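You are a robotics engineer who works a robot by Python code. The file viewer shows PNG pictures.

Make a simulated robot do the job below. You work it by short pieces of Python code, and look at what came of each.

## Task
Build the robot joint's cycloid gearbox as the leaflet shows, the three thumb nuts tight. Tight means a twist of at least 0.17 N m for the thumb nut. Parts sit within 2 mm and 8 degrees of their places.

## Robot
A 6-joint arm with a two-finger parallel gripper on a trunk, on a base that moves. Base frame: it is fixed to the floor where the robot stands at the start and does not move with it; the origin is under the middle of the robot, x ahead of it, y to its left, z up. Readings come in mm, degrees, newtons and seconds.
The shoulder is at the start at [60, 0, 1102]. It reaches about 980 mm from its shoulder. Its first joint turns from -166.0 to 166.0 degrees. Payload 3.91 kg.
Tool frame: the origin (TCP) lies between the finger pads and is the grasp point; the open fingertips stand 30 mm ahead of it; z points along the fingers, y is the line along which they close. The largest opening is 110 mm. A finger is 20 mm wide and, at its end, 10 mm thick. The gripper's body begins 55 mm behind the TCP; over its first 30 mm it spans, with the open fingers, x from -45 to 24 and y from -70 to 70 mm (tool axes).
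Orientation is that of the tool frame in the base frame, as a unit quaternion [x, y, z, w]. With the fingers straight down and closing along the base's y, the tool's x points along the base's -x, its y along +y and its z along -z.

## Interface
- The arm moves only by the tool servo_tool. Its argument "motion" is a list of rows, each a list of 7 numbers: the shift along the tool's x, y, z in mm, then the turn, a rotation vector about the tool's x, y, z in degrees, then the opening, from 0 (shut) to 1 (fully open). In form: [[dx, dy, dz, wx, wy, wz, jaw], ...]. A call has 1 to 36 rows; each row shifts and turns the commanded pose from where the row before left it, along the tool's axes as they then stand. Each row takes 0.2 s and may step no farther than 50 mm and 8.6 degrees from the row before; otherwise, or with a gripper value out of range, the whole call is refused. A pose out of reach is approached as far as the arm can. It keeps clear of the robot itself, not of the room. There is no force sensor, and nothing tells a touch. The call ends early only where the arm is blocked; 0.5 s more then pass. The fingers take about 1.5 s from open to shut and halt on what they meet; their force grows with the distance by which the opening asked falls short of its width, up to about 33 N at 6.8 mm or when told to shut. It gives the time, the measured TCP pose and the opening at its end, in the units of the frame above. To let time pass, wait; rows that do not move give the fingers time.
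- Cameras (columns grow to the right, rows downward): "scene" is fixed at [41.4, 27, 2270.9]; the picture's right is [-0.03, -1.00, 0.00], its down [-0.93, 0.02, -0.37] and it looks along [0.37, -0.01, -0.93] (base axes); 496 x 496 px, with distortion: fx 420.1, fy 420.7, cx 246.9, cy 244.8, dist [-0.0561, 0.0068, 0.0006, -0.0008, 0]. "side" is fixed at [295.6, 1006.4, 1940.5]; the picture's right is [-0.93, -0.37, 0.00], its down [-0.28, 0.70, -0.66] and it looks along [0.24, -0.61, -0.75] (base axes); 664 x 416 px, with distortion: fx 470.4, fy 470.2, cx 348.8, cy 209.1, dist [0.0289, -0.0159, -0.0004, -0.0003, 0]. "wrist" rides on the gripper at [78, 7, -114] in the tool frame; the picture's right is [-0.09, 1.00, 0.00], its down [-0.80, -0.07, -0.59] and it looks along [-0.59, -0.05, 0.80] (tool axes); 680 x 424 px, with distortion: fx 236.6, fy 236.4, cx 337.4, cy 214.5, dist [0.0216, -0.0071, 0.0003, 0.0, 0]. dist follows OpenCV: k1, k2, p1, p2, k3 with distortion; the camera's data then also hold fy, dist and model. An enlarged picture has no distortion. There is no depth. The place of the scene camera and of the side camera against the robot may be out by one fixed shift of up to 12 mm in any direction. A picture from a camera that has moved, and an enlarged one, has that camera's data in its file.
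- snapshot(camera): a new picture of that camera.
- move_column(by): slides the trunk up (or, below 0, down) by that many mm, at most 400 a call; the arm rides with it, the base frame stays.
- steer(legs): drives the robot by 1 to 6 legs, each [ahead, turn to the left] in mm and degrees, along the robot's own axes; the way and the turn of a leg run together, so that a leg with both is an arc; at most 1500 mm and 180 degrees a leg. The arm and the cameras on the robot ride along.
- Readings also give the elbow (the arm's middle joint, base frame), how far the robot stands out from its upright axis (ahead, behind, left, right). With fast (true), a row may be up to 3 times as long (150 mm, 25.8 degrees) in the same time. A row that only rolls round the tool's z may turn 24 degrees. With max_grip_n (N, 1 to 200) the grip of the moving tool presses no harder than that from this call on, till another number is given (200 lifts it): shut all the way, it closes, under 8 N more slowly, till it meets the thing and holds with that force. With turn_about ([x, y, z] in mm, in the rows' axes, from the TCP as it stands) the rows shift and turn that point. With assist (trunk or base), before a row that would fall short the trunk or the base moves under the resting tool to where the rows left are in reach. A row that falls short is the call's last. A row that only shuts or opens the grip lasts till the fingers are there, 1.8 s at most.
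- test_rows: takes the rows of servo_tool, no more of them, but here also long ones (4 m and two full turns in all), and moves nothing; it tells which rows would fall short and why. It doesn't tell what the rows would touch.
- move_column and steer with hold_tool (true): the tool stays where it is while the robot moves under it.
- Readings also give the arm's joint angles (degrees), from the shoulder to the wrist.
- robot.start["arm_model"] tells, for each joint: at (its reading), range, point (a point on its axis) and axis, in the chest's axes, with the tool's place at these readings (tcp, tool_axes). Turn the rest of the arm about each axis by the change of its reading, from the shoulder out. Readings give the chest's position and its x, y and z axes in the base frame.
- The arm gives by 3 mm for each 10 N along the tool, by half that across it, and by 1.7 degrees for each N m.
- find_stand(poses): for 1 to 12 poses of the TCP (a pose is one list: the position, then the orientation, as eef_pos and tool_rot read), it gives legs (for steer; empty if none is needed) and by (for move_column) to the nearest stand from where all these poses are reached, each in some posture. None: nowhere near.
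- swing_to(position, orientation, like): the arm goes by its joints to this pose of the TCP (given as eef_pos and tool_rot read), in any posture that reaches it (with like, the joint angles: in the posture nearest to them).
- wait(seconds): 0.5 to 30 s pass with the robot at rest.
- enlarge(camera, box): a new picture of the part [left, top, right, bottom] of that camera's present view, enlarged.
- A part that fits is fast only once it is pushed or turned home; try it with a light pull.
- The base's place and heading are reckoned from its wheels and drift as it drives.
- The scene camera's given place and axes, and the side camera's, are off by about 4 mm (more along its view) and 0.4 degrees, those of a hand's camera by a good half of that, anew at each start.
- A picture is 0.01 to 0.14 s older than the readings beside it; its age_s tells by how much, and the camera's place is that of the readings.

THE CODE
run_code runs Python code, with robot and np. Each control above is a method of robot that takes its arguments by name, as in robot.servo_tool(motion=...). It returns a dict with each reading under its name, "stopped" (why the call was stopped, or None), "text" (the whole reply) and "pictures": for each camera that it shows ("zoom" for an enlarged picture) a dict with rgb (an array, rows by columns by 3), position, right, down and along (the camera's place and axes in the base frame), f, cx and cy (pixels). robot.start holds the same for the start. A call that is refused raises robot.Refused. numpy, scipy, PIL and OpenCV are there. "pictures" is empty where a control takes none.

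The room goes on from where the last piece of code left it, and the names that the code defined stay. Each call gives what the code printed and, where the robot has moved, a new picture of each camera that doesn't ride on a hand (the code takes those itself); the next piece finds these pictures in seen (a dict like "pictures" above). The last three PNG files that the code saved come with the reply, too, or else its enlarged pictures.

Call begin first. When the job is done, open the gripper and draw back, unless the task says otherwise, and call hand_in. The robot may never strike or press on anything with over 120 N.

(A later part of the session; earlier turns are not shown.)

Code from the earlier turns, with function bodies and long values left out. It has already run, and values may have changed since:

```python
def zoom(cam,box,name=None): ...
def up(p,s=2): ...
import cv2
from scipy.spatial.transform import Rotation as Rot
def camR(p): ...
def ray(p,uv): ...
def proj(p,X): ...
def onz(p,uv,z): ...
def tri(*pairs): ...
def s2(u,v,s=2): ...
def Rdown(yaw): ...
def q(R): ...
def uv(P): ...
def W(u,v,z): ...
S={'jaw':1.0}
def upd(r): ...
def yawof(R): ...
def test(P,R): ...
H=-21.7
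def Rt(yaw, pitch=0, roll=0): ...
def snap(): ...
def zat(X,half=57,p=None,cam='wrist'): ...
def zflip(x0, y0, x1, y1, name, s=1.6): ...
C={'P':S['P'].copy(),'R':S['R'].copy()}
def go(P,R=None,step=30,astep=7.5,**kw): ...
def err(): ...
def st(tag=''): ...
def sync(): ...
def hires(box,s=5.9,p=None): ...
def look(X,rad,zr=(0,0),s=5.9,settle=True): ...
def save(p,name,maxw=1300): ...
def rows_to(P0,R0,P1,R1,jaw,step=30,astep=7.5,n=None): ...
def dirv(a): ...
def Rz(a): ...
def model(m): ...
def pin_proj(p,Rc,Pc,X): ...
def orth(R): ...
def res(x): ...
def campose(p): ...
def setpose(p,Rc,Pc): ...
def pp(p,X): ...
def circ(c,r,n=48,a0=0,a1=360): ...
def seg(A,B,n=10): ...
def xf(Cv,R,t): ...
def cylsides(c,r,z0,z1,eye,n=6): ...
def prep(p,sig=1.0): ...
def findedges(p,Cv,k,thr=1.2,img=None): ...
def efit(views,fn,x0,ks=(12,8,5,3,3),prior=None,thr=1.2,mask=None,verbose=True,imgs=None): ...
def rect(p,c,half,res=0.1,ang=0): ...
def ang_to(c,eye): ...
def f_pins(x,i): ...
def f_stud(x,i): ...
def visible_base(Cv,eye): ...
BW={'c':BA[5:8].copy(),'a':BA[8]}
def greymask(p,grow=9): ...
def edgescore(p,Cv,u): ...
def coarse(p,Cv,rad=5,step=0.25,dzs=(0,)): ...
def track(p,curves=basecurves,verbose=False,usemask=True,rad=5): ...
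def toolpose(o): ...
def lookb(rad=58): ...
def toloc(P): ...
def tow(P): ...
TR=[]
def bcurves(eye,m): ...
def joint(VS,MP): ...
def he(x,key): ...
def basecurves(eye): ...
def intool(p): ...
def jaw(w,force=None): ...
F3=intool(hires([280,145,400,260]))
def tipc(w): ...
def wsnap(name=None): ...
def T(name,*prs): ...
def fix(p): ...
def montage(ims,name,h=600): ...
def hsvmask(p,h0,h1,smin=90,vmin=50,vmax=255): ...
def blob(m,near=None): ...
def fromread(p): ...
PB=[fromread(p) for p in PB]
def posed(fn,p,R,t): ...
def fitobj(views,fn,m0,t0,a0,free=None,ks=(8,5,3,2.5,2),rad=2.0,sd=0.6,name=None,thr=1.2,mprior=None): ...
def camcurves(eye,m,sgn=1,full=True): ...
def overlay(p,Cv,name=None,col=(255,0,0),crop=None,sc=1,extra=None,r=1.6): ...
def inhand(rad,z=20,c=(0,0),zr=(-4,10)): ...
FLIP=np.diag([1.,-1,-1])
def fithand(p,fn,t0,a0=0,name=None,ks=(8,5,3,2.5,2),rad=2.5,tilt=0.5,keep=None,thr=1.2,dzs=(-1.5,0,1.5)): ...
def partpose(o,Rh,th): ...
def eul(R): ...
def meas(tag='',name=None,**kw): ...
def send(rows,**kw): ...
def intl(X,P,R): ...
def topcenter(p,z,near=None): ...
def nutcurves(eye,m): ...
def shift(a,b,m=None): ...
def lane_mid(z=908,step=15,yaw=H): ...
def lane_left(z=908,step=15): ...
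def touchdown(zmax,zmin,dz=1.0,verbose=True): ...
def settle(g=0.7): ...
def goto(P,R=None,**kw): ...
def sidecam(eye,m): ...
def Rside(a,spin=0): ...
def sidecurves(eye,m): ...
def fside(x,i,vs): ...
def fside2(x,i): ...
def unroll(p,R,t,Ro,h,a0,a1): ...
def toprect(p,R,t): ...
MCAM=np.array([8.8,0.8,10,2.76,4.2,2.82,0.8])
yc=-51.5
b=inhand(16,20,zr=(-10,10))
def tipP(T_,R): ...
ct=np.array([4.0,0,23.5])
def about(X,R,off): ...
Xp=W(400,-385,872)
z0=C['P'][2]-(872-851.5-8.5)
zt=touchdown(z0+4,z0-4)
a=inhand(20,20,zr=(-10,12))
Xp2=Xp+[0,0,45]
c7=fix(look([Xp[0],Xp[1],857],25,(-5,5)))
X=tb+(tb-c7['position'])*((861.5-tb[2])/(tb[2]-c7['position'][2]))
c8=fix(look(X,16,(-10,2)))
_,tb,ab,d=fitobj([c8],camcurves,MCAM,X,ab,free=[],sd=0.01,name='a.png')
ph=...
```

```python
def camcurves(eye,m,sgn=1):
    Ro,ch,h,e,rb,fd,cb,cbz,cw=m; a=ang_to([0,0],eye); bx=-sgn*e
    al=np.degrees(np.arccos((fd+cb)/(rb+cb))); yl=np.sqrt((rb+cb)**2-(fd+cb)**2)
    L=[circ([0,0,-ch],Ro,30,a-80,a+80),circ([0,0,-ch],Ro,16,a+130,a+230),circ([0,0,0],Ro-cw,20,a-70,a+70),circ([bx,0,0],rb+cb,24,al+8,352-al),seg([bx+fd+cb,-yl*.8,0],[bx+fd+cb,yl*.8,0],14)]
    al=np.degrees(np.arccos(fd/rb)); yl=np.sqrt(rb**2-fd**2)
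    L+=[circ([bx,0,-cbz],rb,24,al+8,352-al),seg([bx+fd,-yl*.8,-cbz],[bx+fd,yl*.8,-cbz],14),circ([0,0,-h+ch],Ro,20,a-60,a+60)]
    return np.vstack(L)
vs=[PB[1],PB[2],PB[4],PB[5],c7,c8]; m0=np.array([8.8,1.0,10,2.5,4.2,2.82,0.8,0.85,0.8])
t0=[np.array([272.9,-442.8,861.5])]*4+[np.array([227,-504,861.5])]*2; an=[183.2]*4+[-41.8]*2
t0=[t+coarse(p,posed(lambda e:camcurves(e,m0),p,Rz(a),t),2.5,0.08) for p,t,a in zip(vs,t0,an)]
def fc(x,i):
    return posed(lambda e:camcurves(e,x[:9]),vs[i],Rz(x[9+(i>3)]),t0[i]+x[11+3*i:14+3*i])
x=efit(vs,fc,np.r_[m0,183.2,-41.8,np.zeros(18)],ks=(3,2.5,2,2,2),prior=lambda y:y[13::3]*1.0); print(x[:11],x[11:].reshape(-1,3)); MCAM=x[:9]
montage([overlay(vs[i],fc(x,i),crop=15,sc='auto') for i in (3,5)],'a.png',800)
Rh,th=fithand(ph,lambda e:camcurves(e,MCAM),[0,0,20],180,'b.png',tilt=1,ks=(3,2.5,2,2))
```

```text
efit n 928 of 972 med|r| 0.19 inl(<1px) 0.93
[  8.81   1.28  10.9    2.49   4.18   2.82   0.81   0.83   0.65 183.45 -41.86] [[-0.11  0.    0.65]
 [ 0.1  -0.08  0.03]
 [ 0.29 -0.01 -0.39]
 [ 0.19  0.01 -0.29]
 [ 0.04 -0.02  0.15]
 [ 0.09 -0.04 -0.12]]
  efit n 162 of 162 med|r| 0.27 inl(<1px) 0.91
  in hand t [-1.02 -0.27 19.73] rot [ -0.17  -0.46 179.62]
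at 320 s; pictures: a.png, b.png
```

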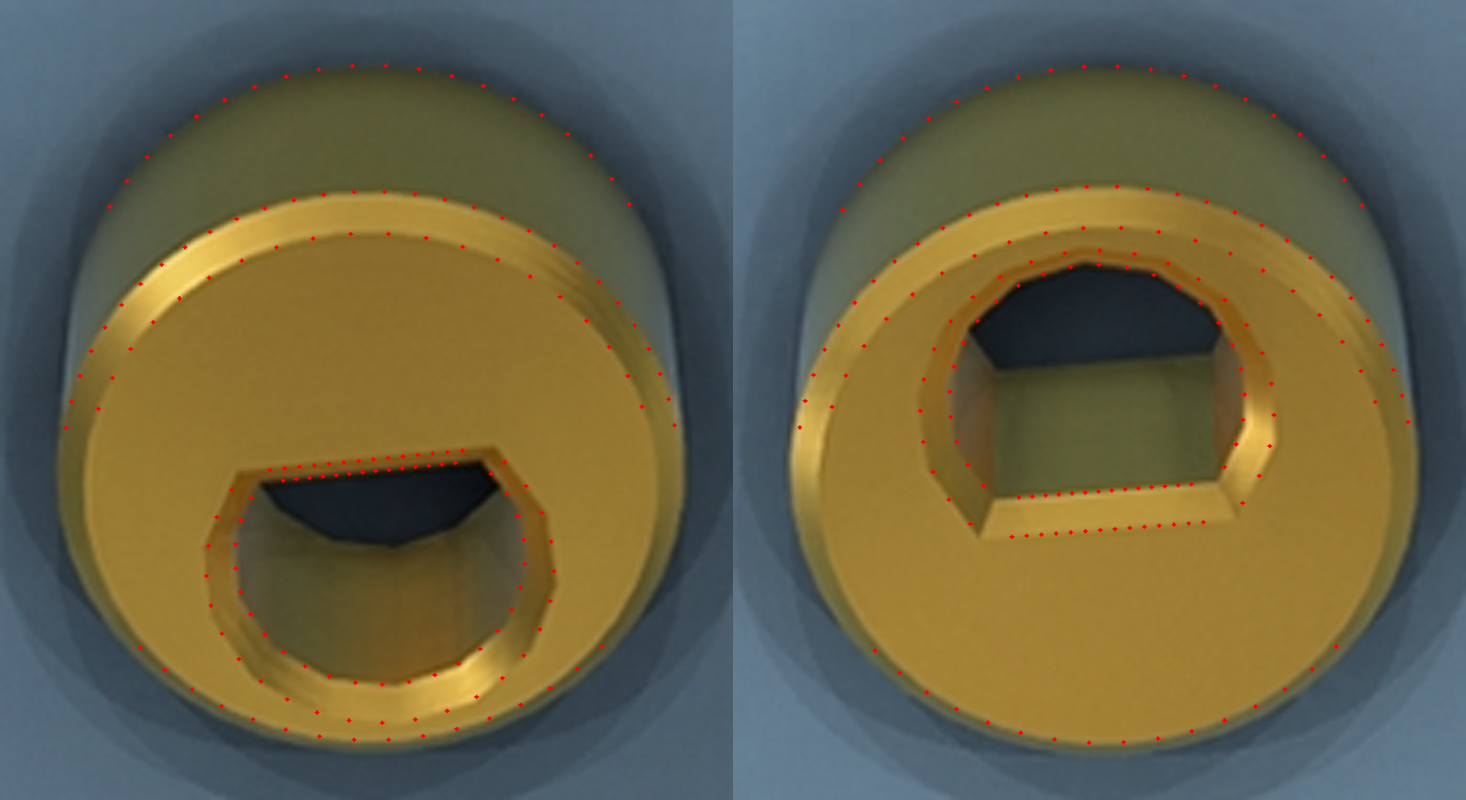

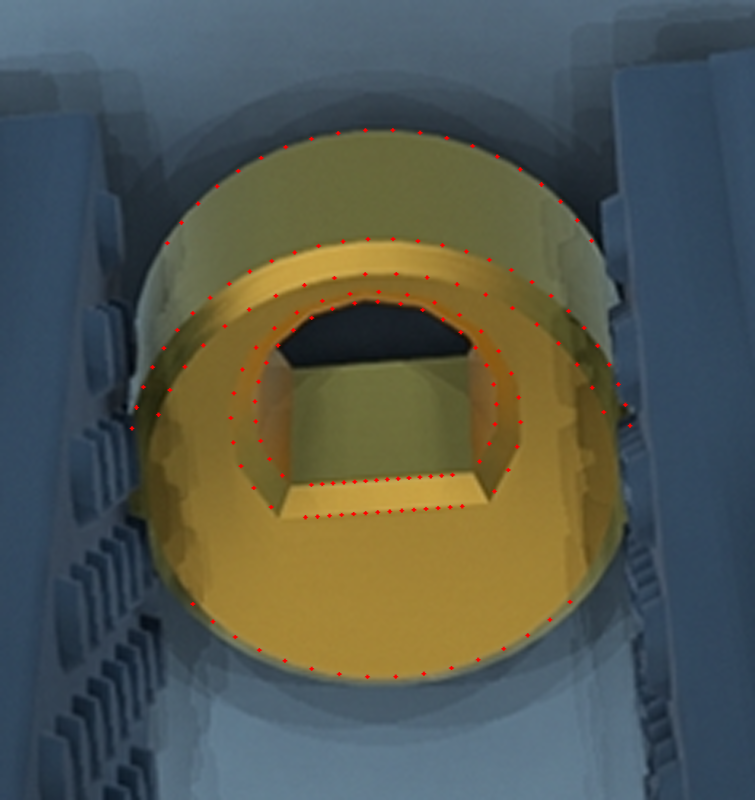

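```python
def camcurves(eye,m,sgn=1):
    Ro,ch,h,e,rb,fd,cb,cbz,cw=m; a=ang_to([0,0],eye); bx=-sgn*e
    al=np.degrees(np.arccos((fd+cb)/(rb+cb))); yl=np.sqrt((rb+cb)**2-(fd+cb)**2)
    L=[circ([0,0,-ch],Ro,30,a-75,a+75),circ([0,0,0],Ro-cw,20,a+120,a+240),circ([0,0,0],Ro-cw,20,a-70,a+70),circ([bx,0,0],rb+cb,24,al+8,352-al),seg([bx+fd+cb,-yl*.8,0],[bx+fd+cb,yl*.8,0],14)]
    al=np.degrees(np.arccos(fd/rb)); yl=np.sqrt(rb**2-fd**2)
    L+=[circ([bx,0,-cbz],rb,24,al+8,352-al),seg([bx+fd,-yl*.8,-cbz],[bx+fd,yl*.8,-cbz],14),circ([0,0,-h+ch],Ro,20,a-60,a+60)]
    return np.vstack(L)
x[1]=0.9; x[8]=0.8; x[2]=10.1
x=efit(vs,fc,x,ks=(3,2.5,2,2,2),prior=lambda y:y[13::3]*1.0); print(x[:11],x[11:].reshape(-1,3)); MCAM=x[:9]
Rh,th=fithand(ph,lambda e:camcurves(e,MCAM),[0,0,20],180,tilt=1,ks=(3,2.5,2,2))
go(C['P']+[0,0,16],step=6); lane_left(902,12); st()
go(W(420,330,905),Rt(-60),step=12); go(W(468,400,905),Rt(-111.8),step=12,astep=5); settle(); st()
ph=inhand(16); Rh,th=fithand(ph,lambda e:camcurves(e,MCAM),[0,0,20],180,tilt=1,ks=(3,2.5,2,2))
```

```text
efit n 952 of 996 med|r| 0.11 inl(<1px) 0.98
[  8.98   0.73   9.86   2.49   4.18   2.82   0.81   0.83   0.83 183.37 -41.79] [[-0.16 -0.    0.8 ]
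 [ 0.03 -0.05  0.18]
 [ 0.24 -0.01 -0.28]
 [ 0.09  0.02 -0.13]
 [ 0.12 -0.12 -0.2 ]
 [ 0.07 -0.01 -0.06]]
  efit n 166 of 166 med|r| 0.15 inl(<1px) 0.98
  in hand t [-1.   -0.26 19.71] rot [ -0.19  -0.44 179.74]
 C [493.99, -24.38, 902.0] uv [467.0, 161.0, 902.0] yaw -21.70 err [-0.4, 0.8, -0.4] [0.13, 0.09, -0.2] w 16.7 j [-5.8, 22.3, 0.0, 143.8, 0.4, 14.1, 6.3] 
 C [581.31, 198.18, 905.42] uv [466.0, 399.0, 906.0] yaw -111.60 err [-0.6, -0.2, 0.2] [0.04, 0.07, 0.09] w 16.7 j [-40.7, 29.3, 0.0, 126.8, 0.3, 24.1, 131.0] 
  efit n 169 of 166 med|r| 0.14 inl(<1px) 0.99
  in hand t [-1.22 -0.28 20.03] rot [ -0.24  -0.34 179.96]
at 341 s; pictures: scene, side, 730_zoom.png
```

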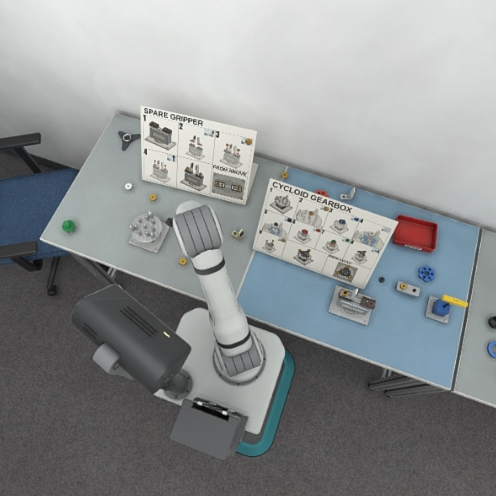

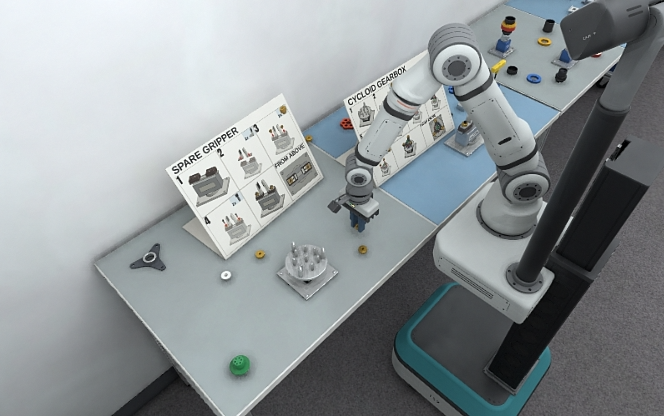

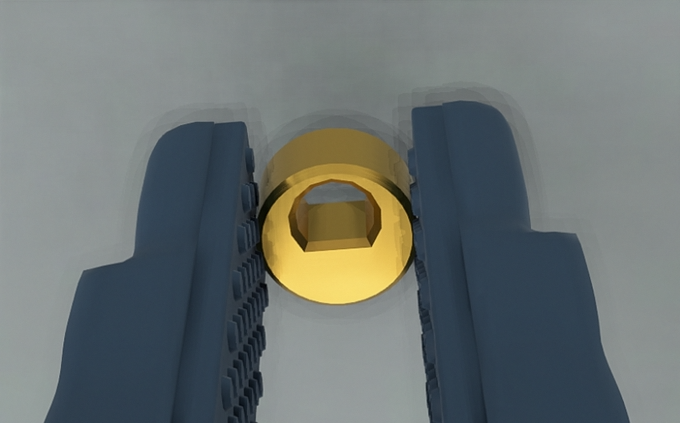

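```python
go([C['P'][0],C['P'][1],996],step=10); print(S['w'])
go(tow([1.4,0,56]),Rt(BW['a']),step=10); settle(); st()
def align(Rh,th,target,yaw,n=2,name=None,gain=1.0,level=True,**kw):
    """bring the held part's origin to target (base-local), its x axis to yaw; corrections from vision"""
    for i in range(n):
        o=track(lookb(),**kw); TR.append(o); P,R=toolpose(o); Rp_,tp=partpose(o,Rh,th)
        print('  part at',tp,'eul',eul(Rp_),'tool',P,o['q'])
        Rd=Rz(yaw)@Rh.T if level else Rz(yaw-eul(Rp_)[2])@R
        Pd=np.array(target)-Rd@th; Rb=Rz(BW['a'])
        go(C['P']+gain*Rb@(Pd-P),Rb@Rd@R.T@Rb.T@C['R'],step=6)
    if name: overlay(o,o['Cv'],name)
    return o
Rh=FLIP@Rz(eul(FLIP@Rh)[2]); th=np.array([-1.1,-0.27,19.9])
o=align(Rh,th,[2.5,0,14],0,n=2,name='a.png',curves=basecurves)
o=meas(name='a.png'); print(partpose(o,Rh,th)[1],eul(partpose(o,Rh,th)[0]))
```

```text
16.7
 C [657.59, 383.83, 995.98] uv [469.0, 600.0, 996.0] yaw -111.87 err [0.3, -0.0, 0.1] [-0.01, 0.08, -0.05] w 16.7 j [-56.0, 34.7, 0.0, 95.0, 0.1, 50.4, 146.9] 
  part at [ 1.07 -0.09 37.12] eul [-0.16 -0.12 -0.29] tool [-0.07  0.24 57.02] (238, 0.18)
  part at [ 2.02  0.66 13.39] eul [0.3  0.01 0.22] tool [ 0.92  0.82 33.29] (225, 0.2)
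 tool [ 1.29 -0.63 34.94] vis-cmd [-1.85 -0.81  1.17] vis-read [-2.5   1.06 -0.16] rot vis-cmd [ 0.12 -0.21 -0.19] (231, 0.2)
[ 2.45 -0.97 15.04] [-0.18 -0.19 -0.27]
at 353 s; pictures: scene, side, a.png
```

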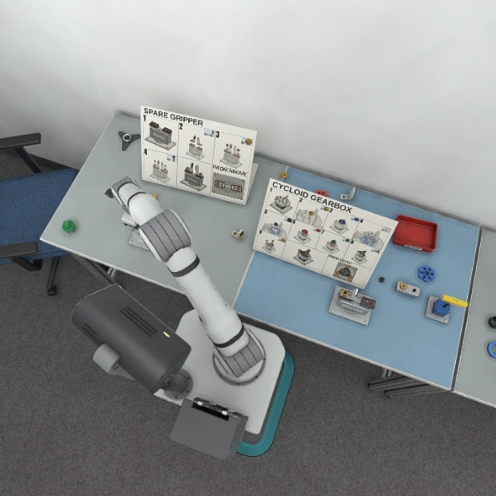

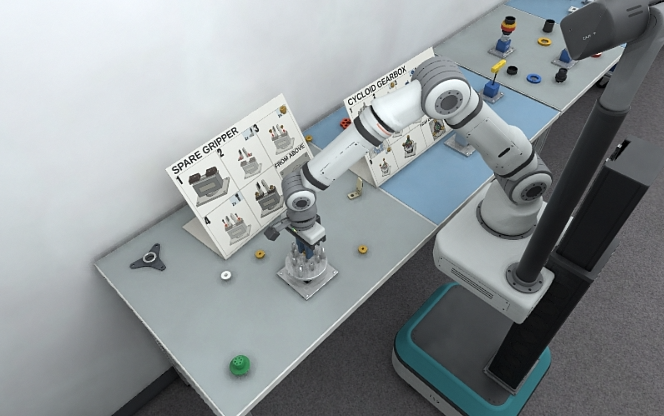

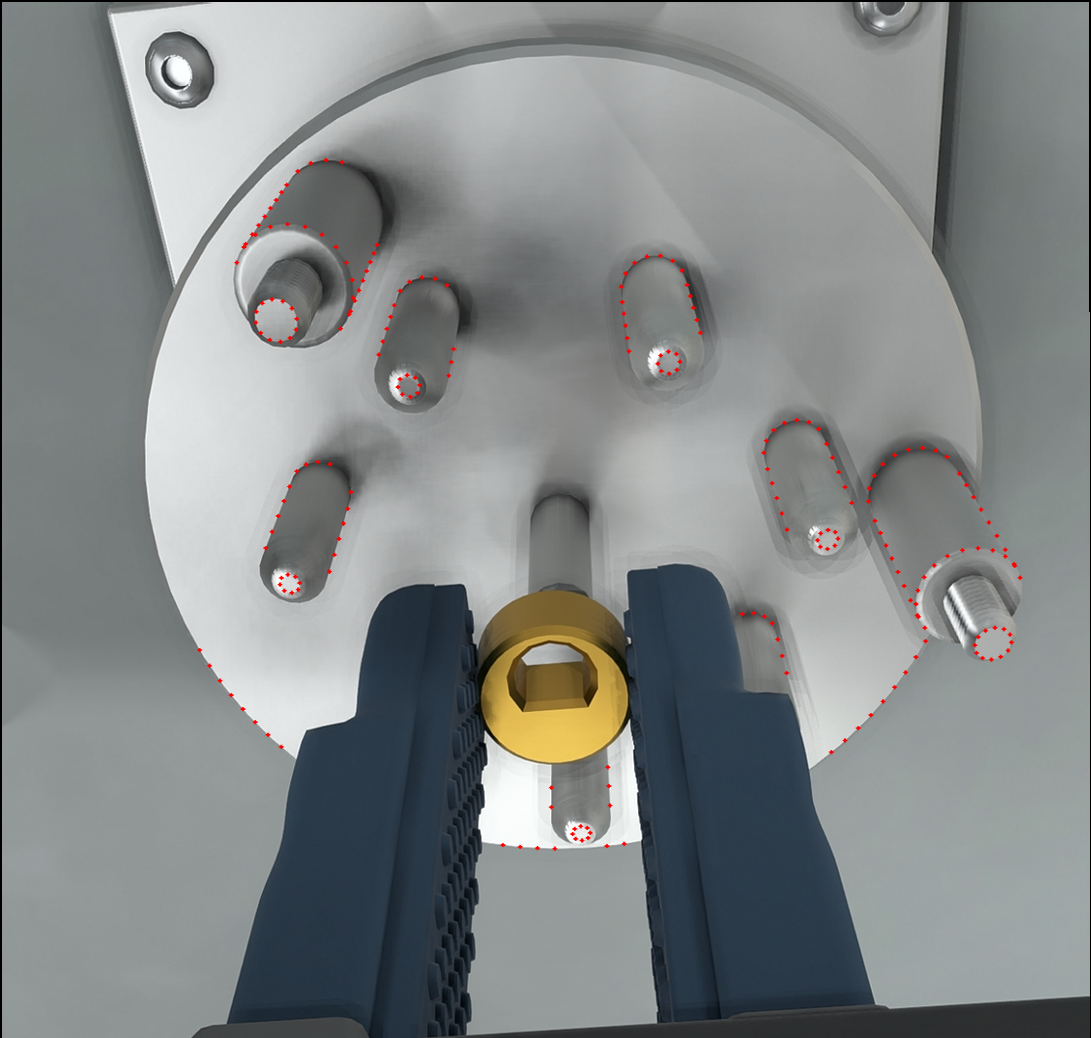

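```python
OFF=[]
def off_of(o):
    P,R=toolpose(o); Rb=Rz(BW['a'])
    return np.r_[P-toloc(o['Pc']),Rot.from_matrix(R@(Rb.T@o['Rc']).T).as_rotvec(degrees=True)]
def golocal(Pd,Rd,n=5,step=6,astep=7.5):
    f=np.mean(OFF[-n:],axis=0); Rb=Rz(BW['a'])
    return go(tow(np.array(Pd)-f[:3]),Rb@Rot.from_rotvec(-f[3:],degrees=True).as_matrix()@Rd,step=step,astep=astep)
def gopart(target,yaw,**kw):
    Rd=Rz(yaw)@Rh.T; return golocal(np.array(target,float)-Rd@th,Rd,**kw)
def mp(tag='',add=True,name=None,**kw):
    o=track(lookb(),curves=kw.pop('curves',basecurves),**kw); TR.append(o); f=off_of(o); Rp_,tp=partpose(o,Rh,th)
    print(tag,'part',tp,'eul',eul(Rp_),'dev',(f-np.mean(OFF[-5:],axis=0)) if OFF else f,'w',S['w'],o['q'])
    if add: OFF.append(f)
    if name: overlay(o,o['Cv'],name)
    return o
OFF=[off_of(o) for o in TR[-3:]]; print(np.array(OFF))
gopart([2.5,0,13],0); mp('13')
gopart([2.5,0,11.5],0); mp('11.5')
gopart([2.5,0,9],0,step=1); mp('9',add=False)
gopart([2.5,0,6.5],0,step=1); o=mp('6.5',add=False); save(o,'a.png')
```

```text
[[-1.25 -0.46  0.74 -0.   -0.03 -0.14]
 [-1.73  0.09  0.13  0.3  -0.02  0.08]
 [-1.85 -0.81  1.17  0.12 -0.21 -0.19]]
13 part [ 3.33 -0.52 13.73] eul [-0.17 -0.19 -0.28] dev [ 0.77 -0.46  0.73 -0.17 -0.19 -0.28] w 16.7 (230, 0.21)
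11.5 part [ 3.24  1.1  11.81] eul [-0.01  0.16  0.01] dev [ 0.8   1.1   0.31 -0.01  0.16  0.01] w 16.7 (231, 0.21)
9 part [3.1  0.22 9.36] eul [-0.02  0.25  0.  ] dev [ 0.69  0.23  0.37 -0.02  0.25  0.  ] w 16.7 (232, 0.21)
6.5 part [2.51 0.17 4.96] eul [-0.07  0.3   0.02] dev [ 0.11  0.19 -1.54 -0.07  0.3   0.02] w 16.7 (234, 0.19)
at 358 s; pictures: scene, side, a.png
```

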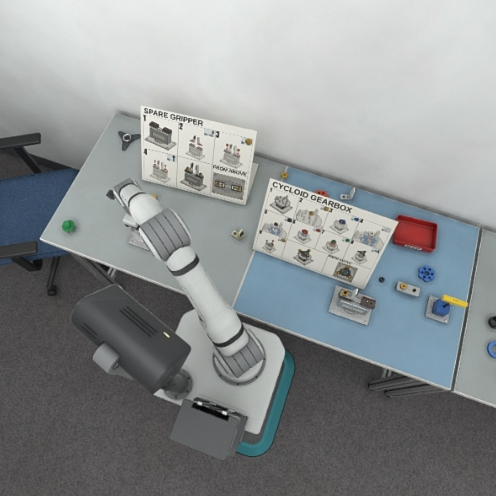

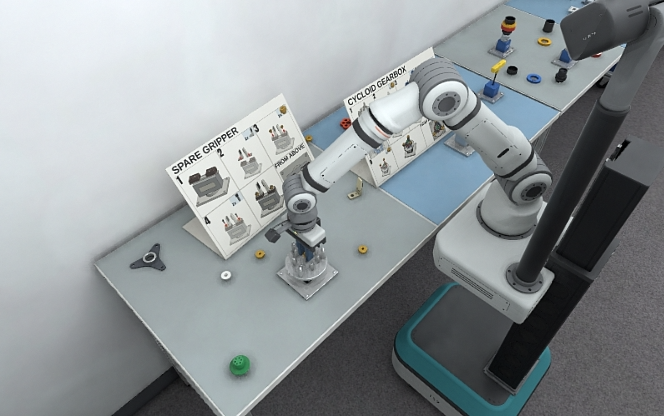

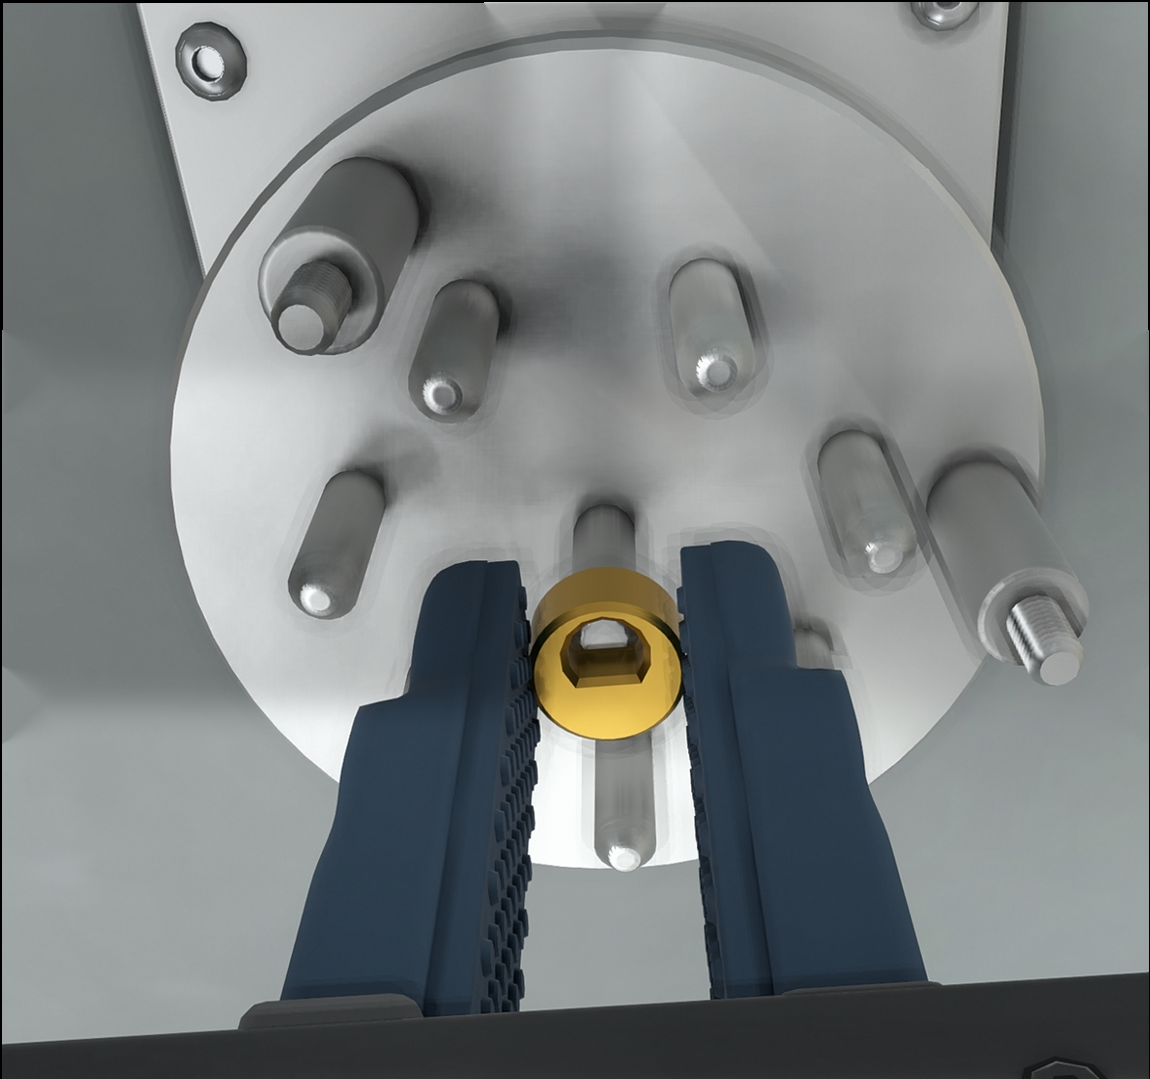

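```python
gopart([2.5,0,-4],0,step=2); mp('-4',add=False)
gopart([2.5,0,-14],0,step=2); mp('-14',add=False)
gopart([2.5,0,-17.4],0,step=1); mp('-17.4',add=False)
gopart([2.5,0,-19],0,step=1); o=mp('-19',add=False)
ph=inhand(16); fithand(ph,lambda e:camcurves(e,MCAM),th,180,tilt=1,ks=(3,2.5,2,2))
gopart([2.5,0,-17.6],0,step=1)
print(jaw(24)); go(C['P']+[0,0,55],step=8); jaw(80)
o=mp('after',add=False)
def fitonbase(o,fn,t0,a0,name=None,ks=(5,3,2.5,2),rad=1.5,keep=None,dzs=(0,),zs=0.1,tilt=1.0,thr=1.2):
    t0=np.array(t0,float); R0=Rz(a0); Cl=fn(R0.T@(o['position']-t0)); Cw=xf(Cl,R0,t0)
    k=visible_base(Cw,o['position'])
    if keep is not None: k&=keep(Cw)
    Cl=Cl[k]; t0=t0+coarse(o,xf(Cl,R0,t0),rad,0.1,dzs)
    cur=lambda x,i: xf(Cl,Rot.from_rotvec(x[3:],degrees=True).as_matrix()@R0,t0+x[:3])
    x=efit([o],cur,np.zeros(6),ks=ks,thr=thr,prior=lambda y:np.r_[y[3:5]/tilt*0.5,y[2]*zs])
    if name: overlay(o,cur(x,0),name,crop=120,sc='auto')
    R=Rot.from_rotvec(x[3:],degrees=True).as_matrix()@R0; print('  on base t',t0+x[:3],'eul',eul(R)); return R,t0+x[:3]
fitonbase(o,lambda e:camcurves(e,MCAM),[2.5,0,-17.4],0,'a.png')
```

```text
-4 part [ 2.51  0.15 -4.43] eul [-0.08  0.28 -0.01] dev [ 0.1   0.17 -0.43 -0.08  0.28 -0.01] w 16.7 (229, 0.24)
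-14 part [  2.52   0.19 -12.96] eul [-0.09  0.4  -0.  ] dev [ 0.16  0.22  1.05 -0.09  0.4  -0.  ] w 16.7 (239, 0.25)
-17.4 part [  2.52  -0.05 -16.35] eul [0.06 0.34 0.01] dev [ 0.14 -0.07  1.06  0.06  0.34  0.01] w 16.7 (232, 0.26)
-19 part [  2.52   0.01 -16.84] eul [0.01 0.29 0.01] dev [0.12 0.   2.16 0.01 0.29 0.01] w 16.7 (233, 0.25)
  efit n 131 of 166 med|r| 0.16 inl(<1px) 0.95
  in hand t [-1.28 -0.3  20.15] rot [ -0.14  -0.55 179.84]
23.8
after part [ 3.29  0.51 37.73] eul [-0.01  0.13  0.01] dev [ 0.83  0.51  0.34 -0.01  0.13  0.01] w 79.6 (346, 0.18)
  efit n 122 of 127 med|r| 0.14 inl(<1px) 0.96
  on base t [  2.55   0.01 -16.81] eul [-0.49 -0.14 -0.31]
at 370 s; pictures: scene, side, a.png
```

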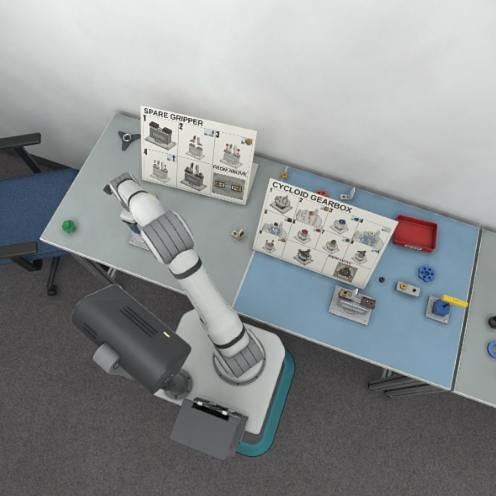

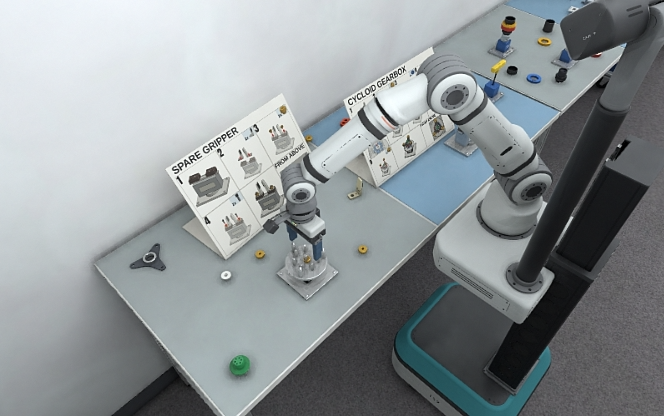

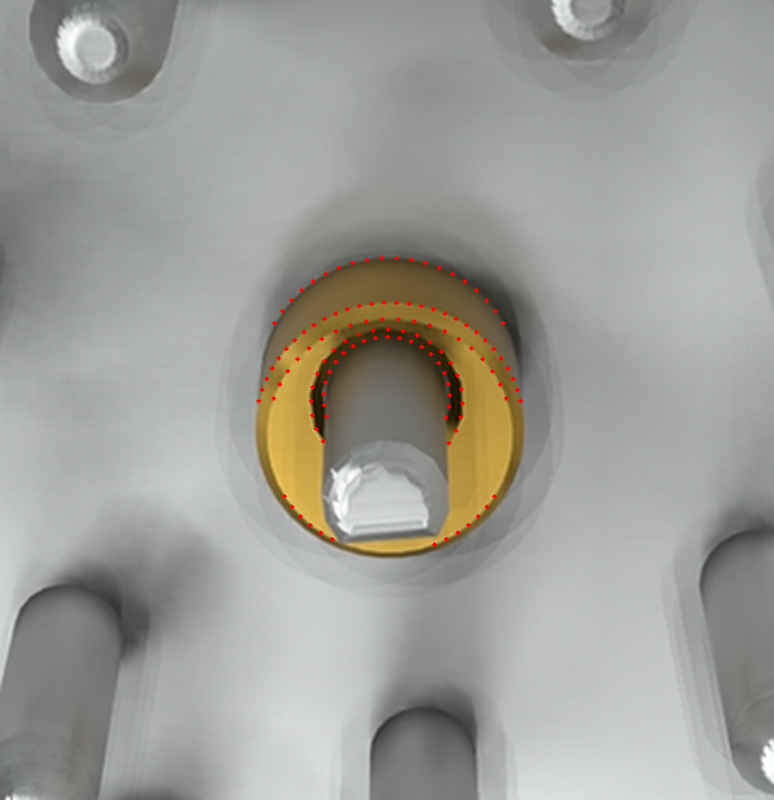

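```python
def travel_right():
    go([C['P'][0],C['P'][1],max(C['P'][2],1040)]); go(W(460,300,1100),Rt(H+20)); go(W(470,100,1100),Rt(H)); go(W(420,-100,1100),Rt(H-20)); go(W(470,-310,1090),Rt(H-40))
travel_right(); jaw(110)
Xb=np.array([478.5,-615.5,860])
goto(Xb+[0,0,185],Rt(H-45)); st(); DB=[fix(look(Xb,42,(-8,4)))]
goto(Xb+[0,0,180],Rt(H-135)); st(); DB.append(fix(look(Xb,42,(-8,4))))
goto(Xb+[0,0,180],Rt(H+45)); st(); DB.append(fix(look(Xb,42,(-8,4))))
goto(Xb+[0,0,100],Rt(H-45)); st(); DB.append(fix(look(Xb,42,(-8,4)))); wsnap('b.png')
montage([rect(p,Xb+[0,0,1],38,0.1) for p in DB],'a.png'); save(cv2.resize(DB[-1]['rgb'],None,fx=2,fy=2,interpolation=cv2.INTER_CUBIC),'c.png')
```

```text
C [478.74, -615.5, 1045.48] uv [673.0, -395.0, 1046.0] yaw -66.72 err [0.4, 0.0, 0.7] [0.1, 0.02, -0.03] w 110.0 j [45.9, 58.3, 0.0, 42.0, 0.0, 79.7, -0.3] 
 C [478.26, -615.9, 1039.68] uv [672.0, -396.0, 1039.0] yaw -156.69 err [-0.4, -0.6, -0.5] [-0.13, -0.03, 0.01] w 110.0 j [46.1, 58.7, 0.0, 42.3, -0.1, 78.8, 89.7] 
 C [478.7, -615.42, 1040.68] uv [673.0, -395.0, 1042.0] yaw 23.35 err [0.3, 0.1, 1.0] [-0.07, -0.01, 0.08] w 110.0 j [46.0, 58.4, 0.0, 42.7, 0.0, 78.7, -90.5] 
 C [478.3, -615.7, 960.52] uv [672.0, -396.0, 961.0] yaw -66.78 err [-0.3, -0.3, 0.8] [-0.04, -0.06, -0.12] w 110.0 j [46.0, 61.7, 0.0, 48.5, 0.1, 69.7, -0.1]
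at 405 s; pictures: scene, side, b.png, a.png, c.png
```

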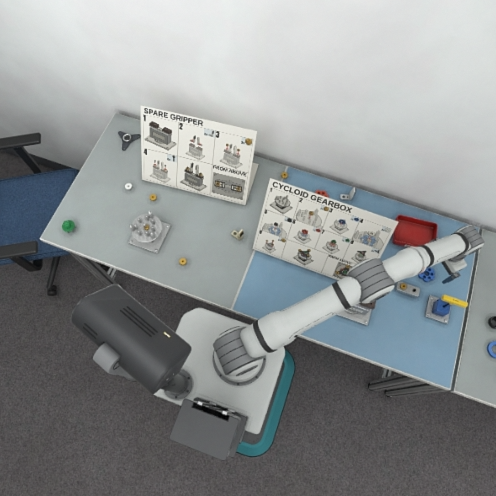

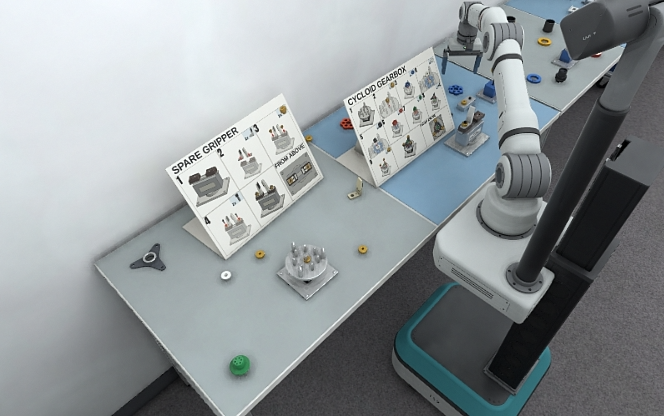

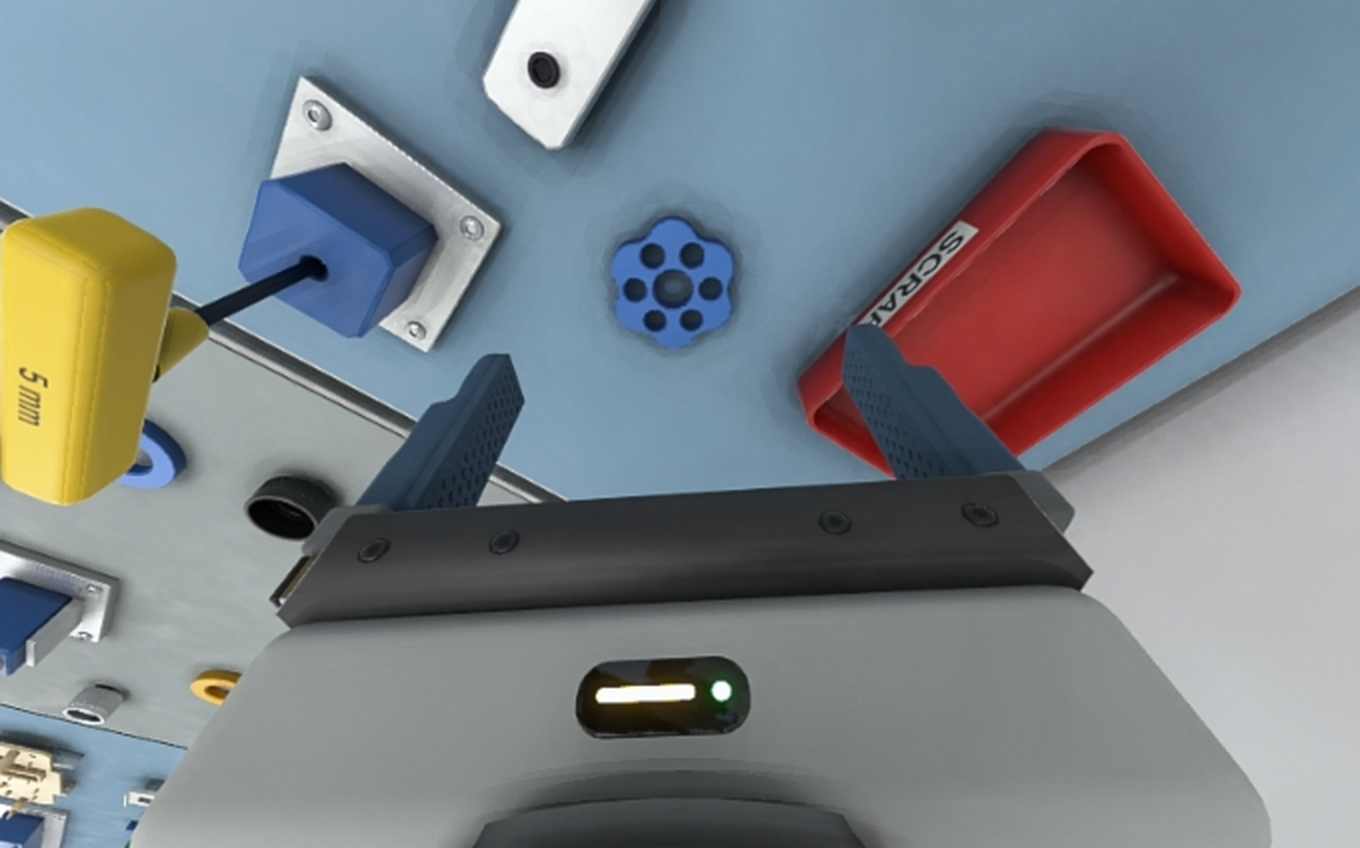

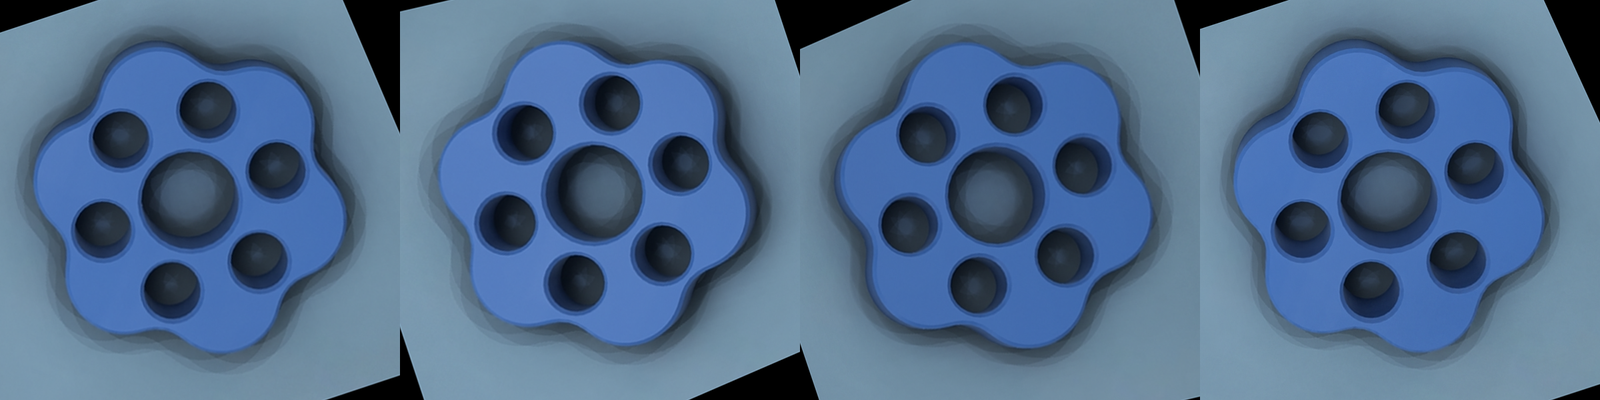

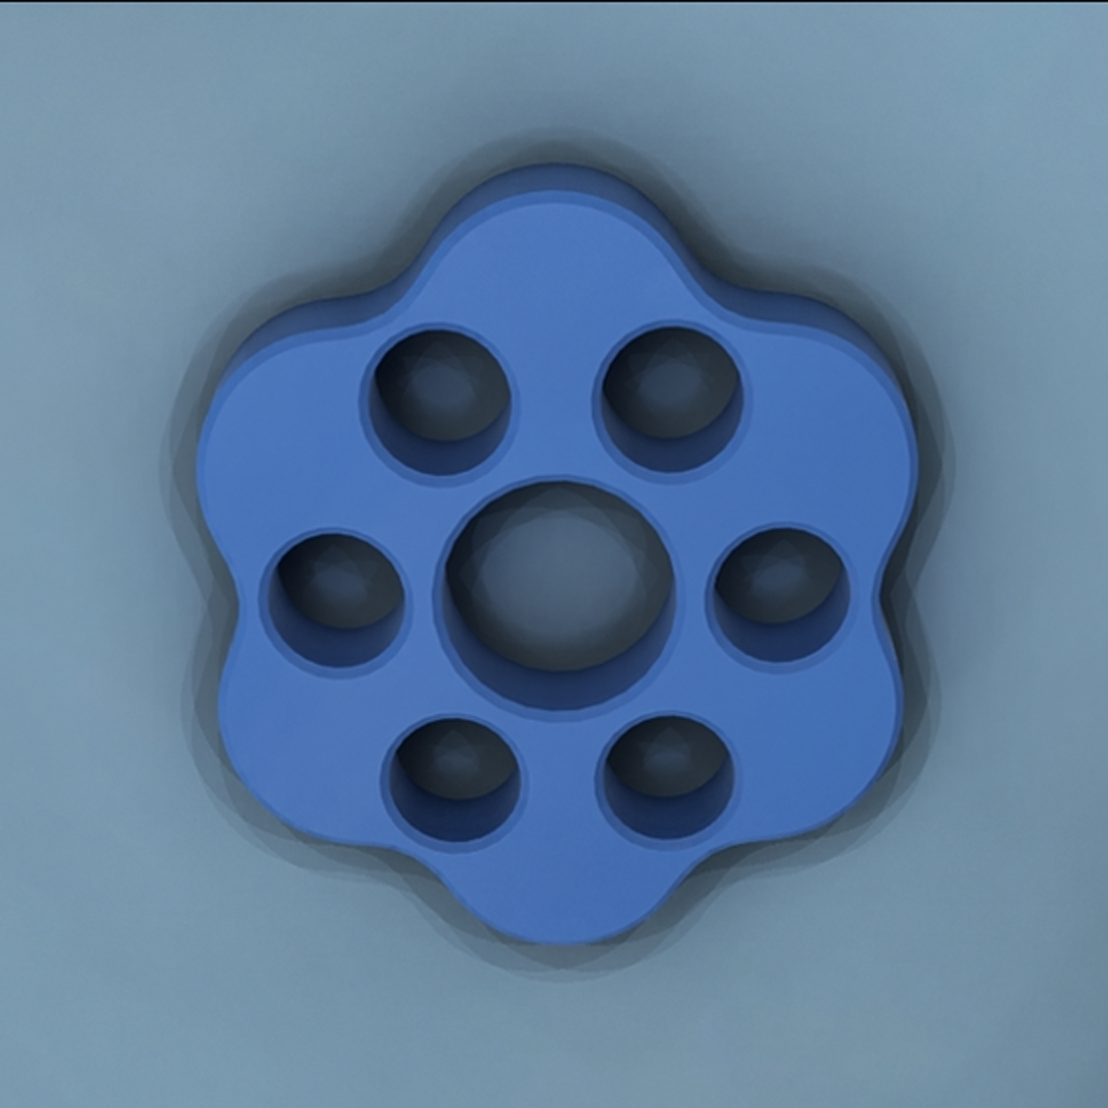

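```python
def cyc(off,z,n=120,R=32,e=2.5):
    t=np.linspace(0,2*np.pi,n,endpoint=False)
    c=np.c_[R*np.cos(t)-e*np.cos(7*t),R*np.sin(t)-e*np.sin(7*t)]; d=np.c_[-R*np.sin(t)+7*e*np.sin(7*t),R*np.cos(t)-7*e*np.cos(7*t)]; d/=np.linalg.norm(d,axis=1)[:,None]
    nn=np.c_[d[:,1],-d[:,0]]; return np.c_[c-off*nn,0*t+z,d,0*t]
def disccurves(eye,m,ph=0,bottom=True):
    """x axis through a hole; ph=0: valley on x (blue), ph=30: lobe on x (red)"""
    dl,ch,h,Rh_,rh,rb,cb=m; L=[]
    o=xf(cyc(4+dl,-ch),Rz(ph),0); nn=np.c_[o[:,4],-o[:,3]]
    e0=np.round(eye[:2]/20)*20
    oo=xf(cyc(4.3,0),Rz(ph),0); v=e0-oo[:,:2]; f=(np.c_[oo[:,4],-oo[:,3]]*v).sum(1)/np.linalg.norm(v,axis=1)
    top=xf(cyc(4+dl+ch,0),Rz(ph),0); bt=xf(cyc(4+dl,-h+ch),Rz(ph),0)
    L+=[o[f>0.2],top[f>0.2]]
    L+=[o[abs(f)<=0.2]]
    if bottom: L.append(bt[f>0.6])
    for c,r,n in [(Rh_*dirv(60*k),rh,10) for k in range(6)]+[(np.zeros(3),rb,18)]:
        a=ang_to(c,eye)
        L+=[circ([c[0],c[1],-cb],r,2*n),circ([c[0],c[1],0],r+cb,n,a+100,a+260)]
    return np.vstack(L)
def fitobj(views,fn,m0,t0,a0,free=None,ks=(8,5,3,2.5,2),rad=2.0,sd=0.6,name=None,thr=1.2,zs=0):
    m0=np.array(m0,float); free=list(range(len(m0))) if free is None else list(free); nf=len(free); n=len(views); t0=np.array(t0,float)
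    d0=[coarse(p,posed(lambda e:fn(e,m0),p,Rz(a0),t0),rad,0.15) for p in views]
    eyes=[Rz(a0).T@(p['position']-t0-d) for p,d in zip(views,d0)]
    dm=np.mean(d0,axis=0); 
    def mm(x): m=m0.copy(); m[free]=x[:nf]; return m
    def cur(x,i): return xf(fn(eyes[i],mm(x)),Rz(x[nf+3]),x[nf:nf+3]+x[nf+4+3*i:nf+7+3*i])
    x=efit(views,cur,np.r_[m0[free],t0+dm,a0,np.ravel(d0-dm)],ks=ks,thr=thr,prior=lambda y:np.r_[y[nf+4:]/sd*0.35,(y[:nf]-m0[free])*0.3,(y[nf+2]-t0[2])*zs])
    if name: montage([overlay(p,cur(x,i),crop=25,sc='auto') for i,p in enumerate(views[-2:],max(0,n-2))],name,800)
    return mm(x),x[nf:nf+3],x[nf+3],x[nf+4:].reshape(-1,3)
MD,td,ad,d=fitobj(DB,disccurves,[0.25,0.7,9.5,17.5,5.3,9.2,0.7],Xb+[-1.5,1,1],19,rad=3,ks=(4,3,2,2,1.5),thr=0.8,name='a.png'); print(MD,td,ad,d)
```

```text
efit n 1416 of 1412 med|r| 0.08 inl(<1px) 0.99
[ 0.26  0.73 10.08 17.54  5.39  9.26  0.72] [ 476.93 -615.23  859.79] 18.809766742388227 [[-0.21 -0.63  0.69]
 [-0.16  0.78 -0.49]
 [ 1.34  0.77  0.22]
 [-0.24 -1.11 -0.34]]
at 405 s; pictures: a.png
```

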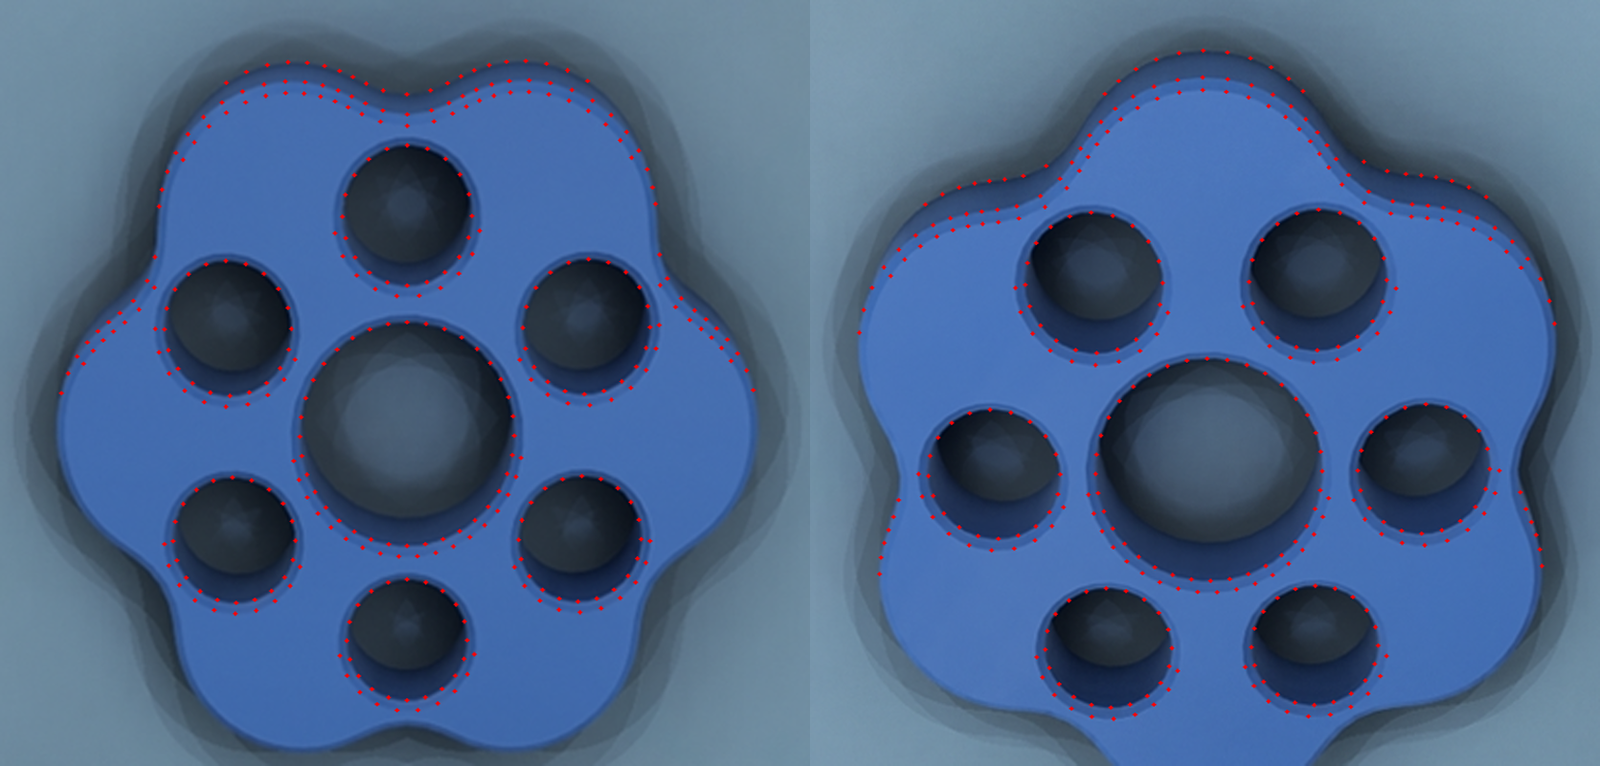

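```python
def onplane(p,u,n,d):
    o,r_=ray(p,u); return o+r_*(d-o@n)/(r_@n)
for u in [(992,149),(968,160),(958,180),(951,230),(949,280),(905,292),(893,400),(1105,141),(1132,152),(1143,180),(1152,240),(1154,267),(1189,271),(1204,400)]:
    print(u,onplane(F3,(u[0]-708,u[1]),np.array([1.,0,0]),9.5))
yd=ad-120
jaw(80); goto(td+[0,0,100]-6*dirv(yd),Rt(yd),step=15); goto(td+[0,0,38]-6*dirv(yd),Rt(yd),step=12); st()
pd_=fix(look(td,38,(-8,2)))
_,td2,ad2,_=fitobj([pd_],disccurves,MD,td,ad,free=[],sd=0.01,rad=3,ks=(4,3,2,1.5),thr=0.8,name='a.png'); print(td2,ad2,'in tool',pd_['Rt'].T@(td2-pd_['Pt']))
wsnap('b.png')
```

```text
(992, 149) [ 9.5  -6.54 29.42]
(968, 160) [ 9.5  -9.14 27.13]
(958, 180) [  9.5  -10.01  22.47]
(951, 230) [  9.5  -10.15  11.45]
(949, 280) [ 9.5  -9.78  1.58]
(905, 292) [  9.5  -13.92  -0.03]
(893, 400) [  9.5  -13.48 -17.62]
(1105, 141) [ 9.5   6.16 29.18]
(1132, 152) [ 9.5   9.02 25.92]
(1143, 180) [ 9.5   9.86 19.13]
(1152, 240) [ 9.5  10.06  6.33]
(1154, 267) [9.5  9.94 1.16]
(1189, 271) [ 9.5  13.18 -0.05]
(1204, 400) [  9.5   12.76 -20.71]
 C [478.1, -609.49, 898.27] uv [670.0, -390.0, 899.0] yaw -101.16 err [0.0, -0.2, 0.7] [0.09, -0.11, 0.04] w 80.0 j [45.9, 65.1, 0.0, 51.7, 0.3, 63.1, 34.0] 
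  efit n 346 of 347 med|r| 0.12 inl(<1px) 0.99
[ 477.25 -615.08  860.11] 18.743948285182373 in tool [-5.51 -0.46 37.56]
at 413 s; pictures: scene, side, a.png, b.png
```

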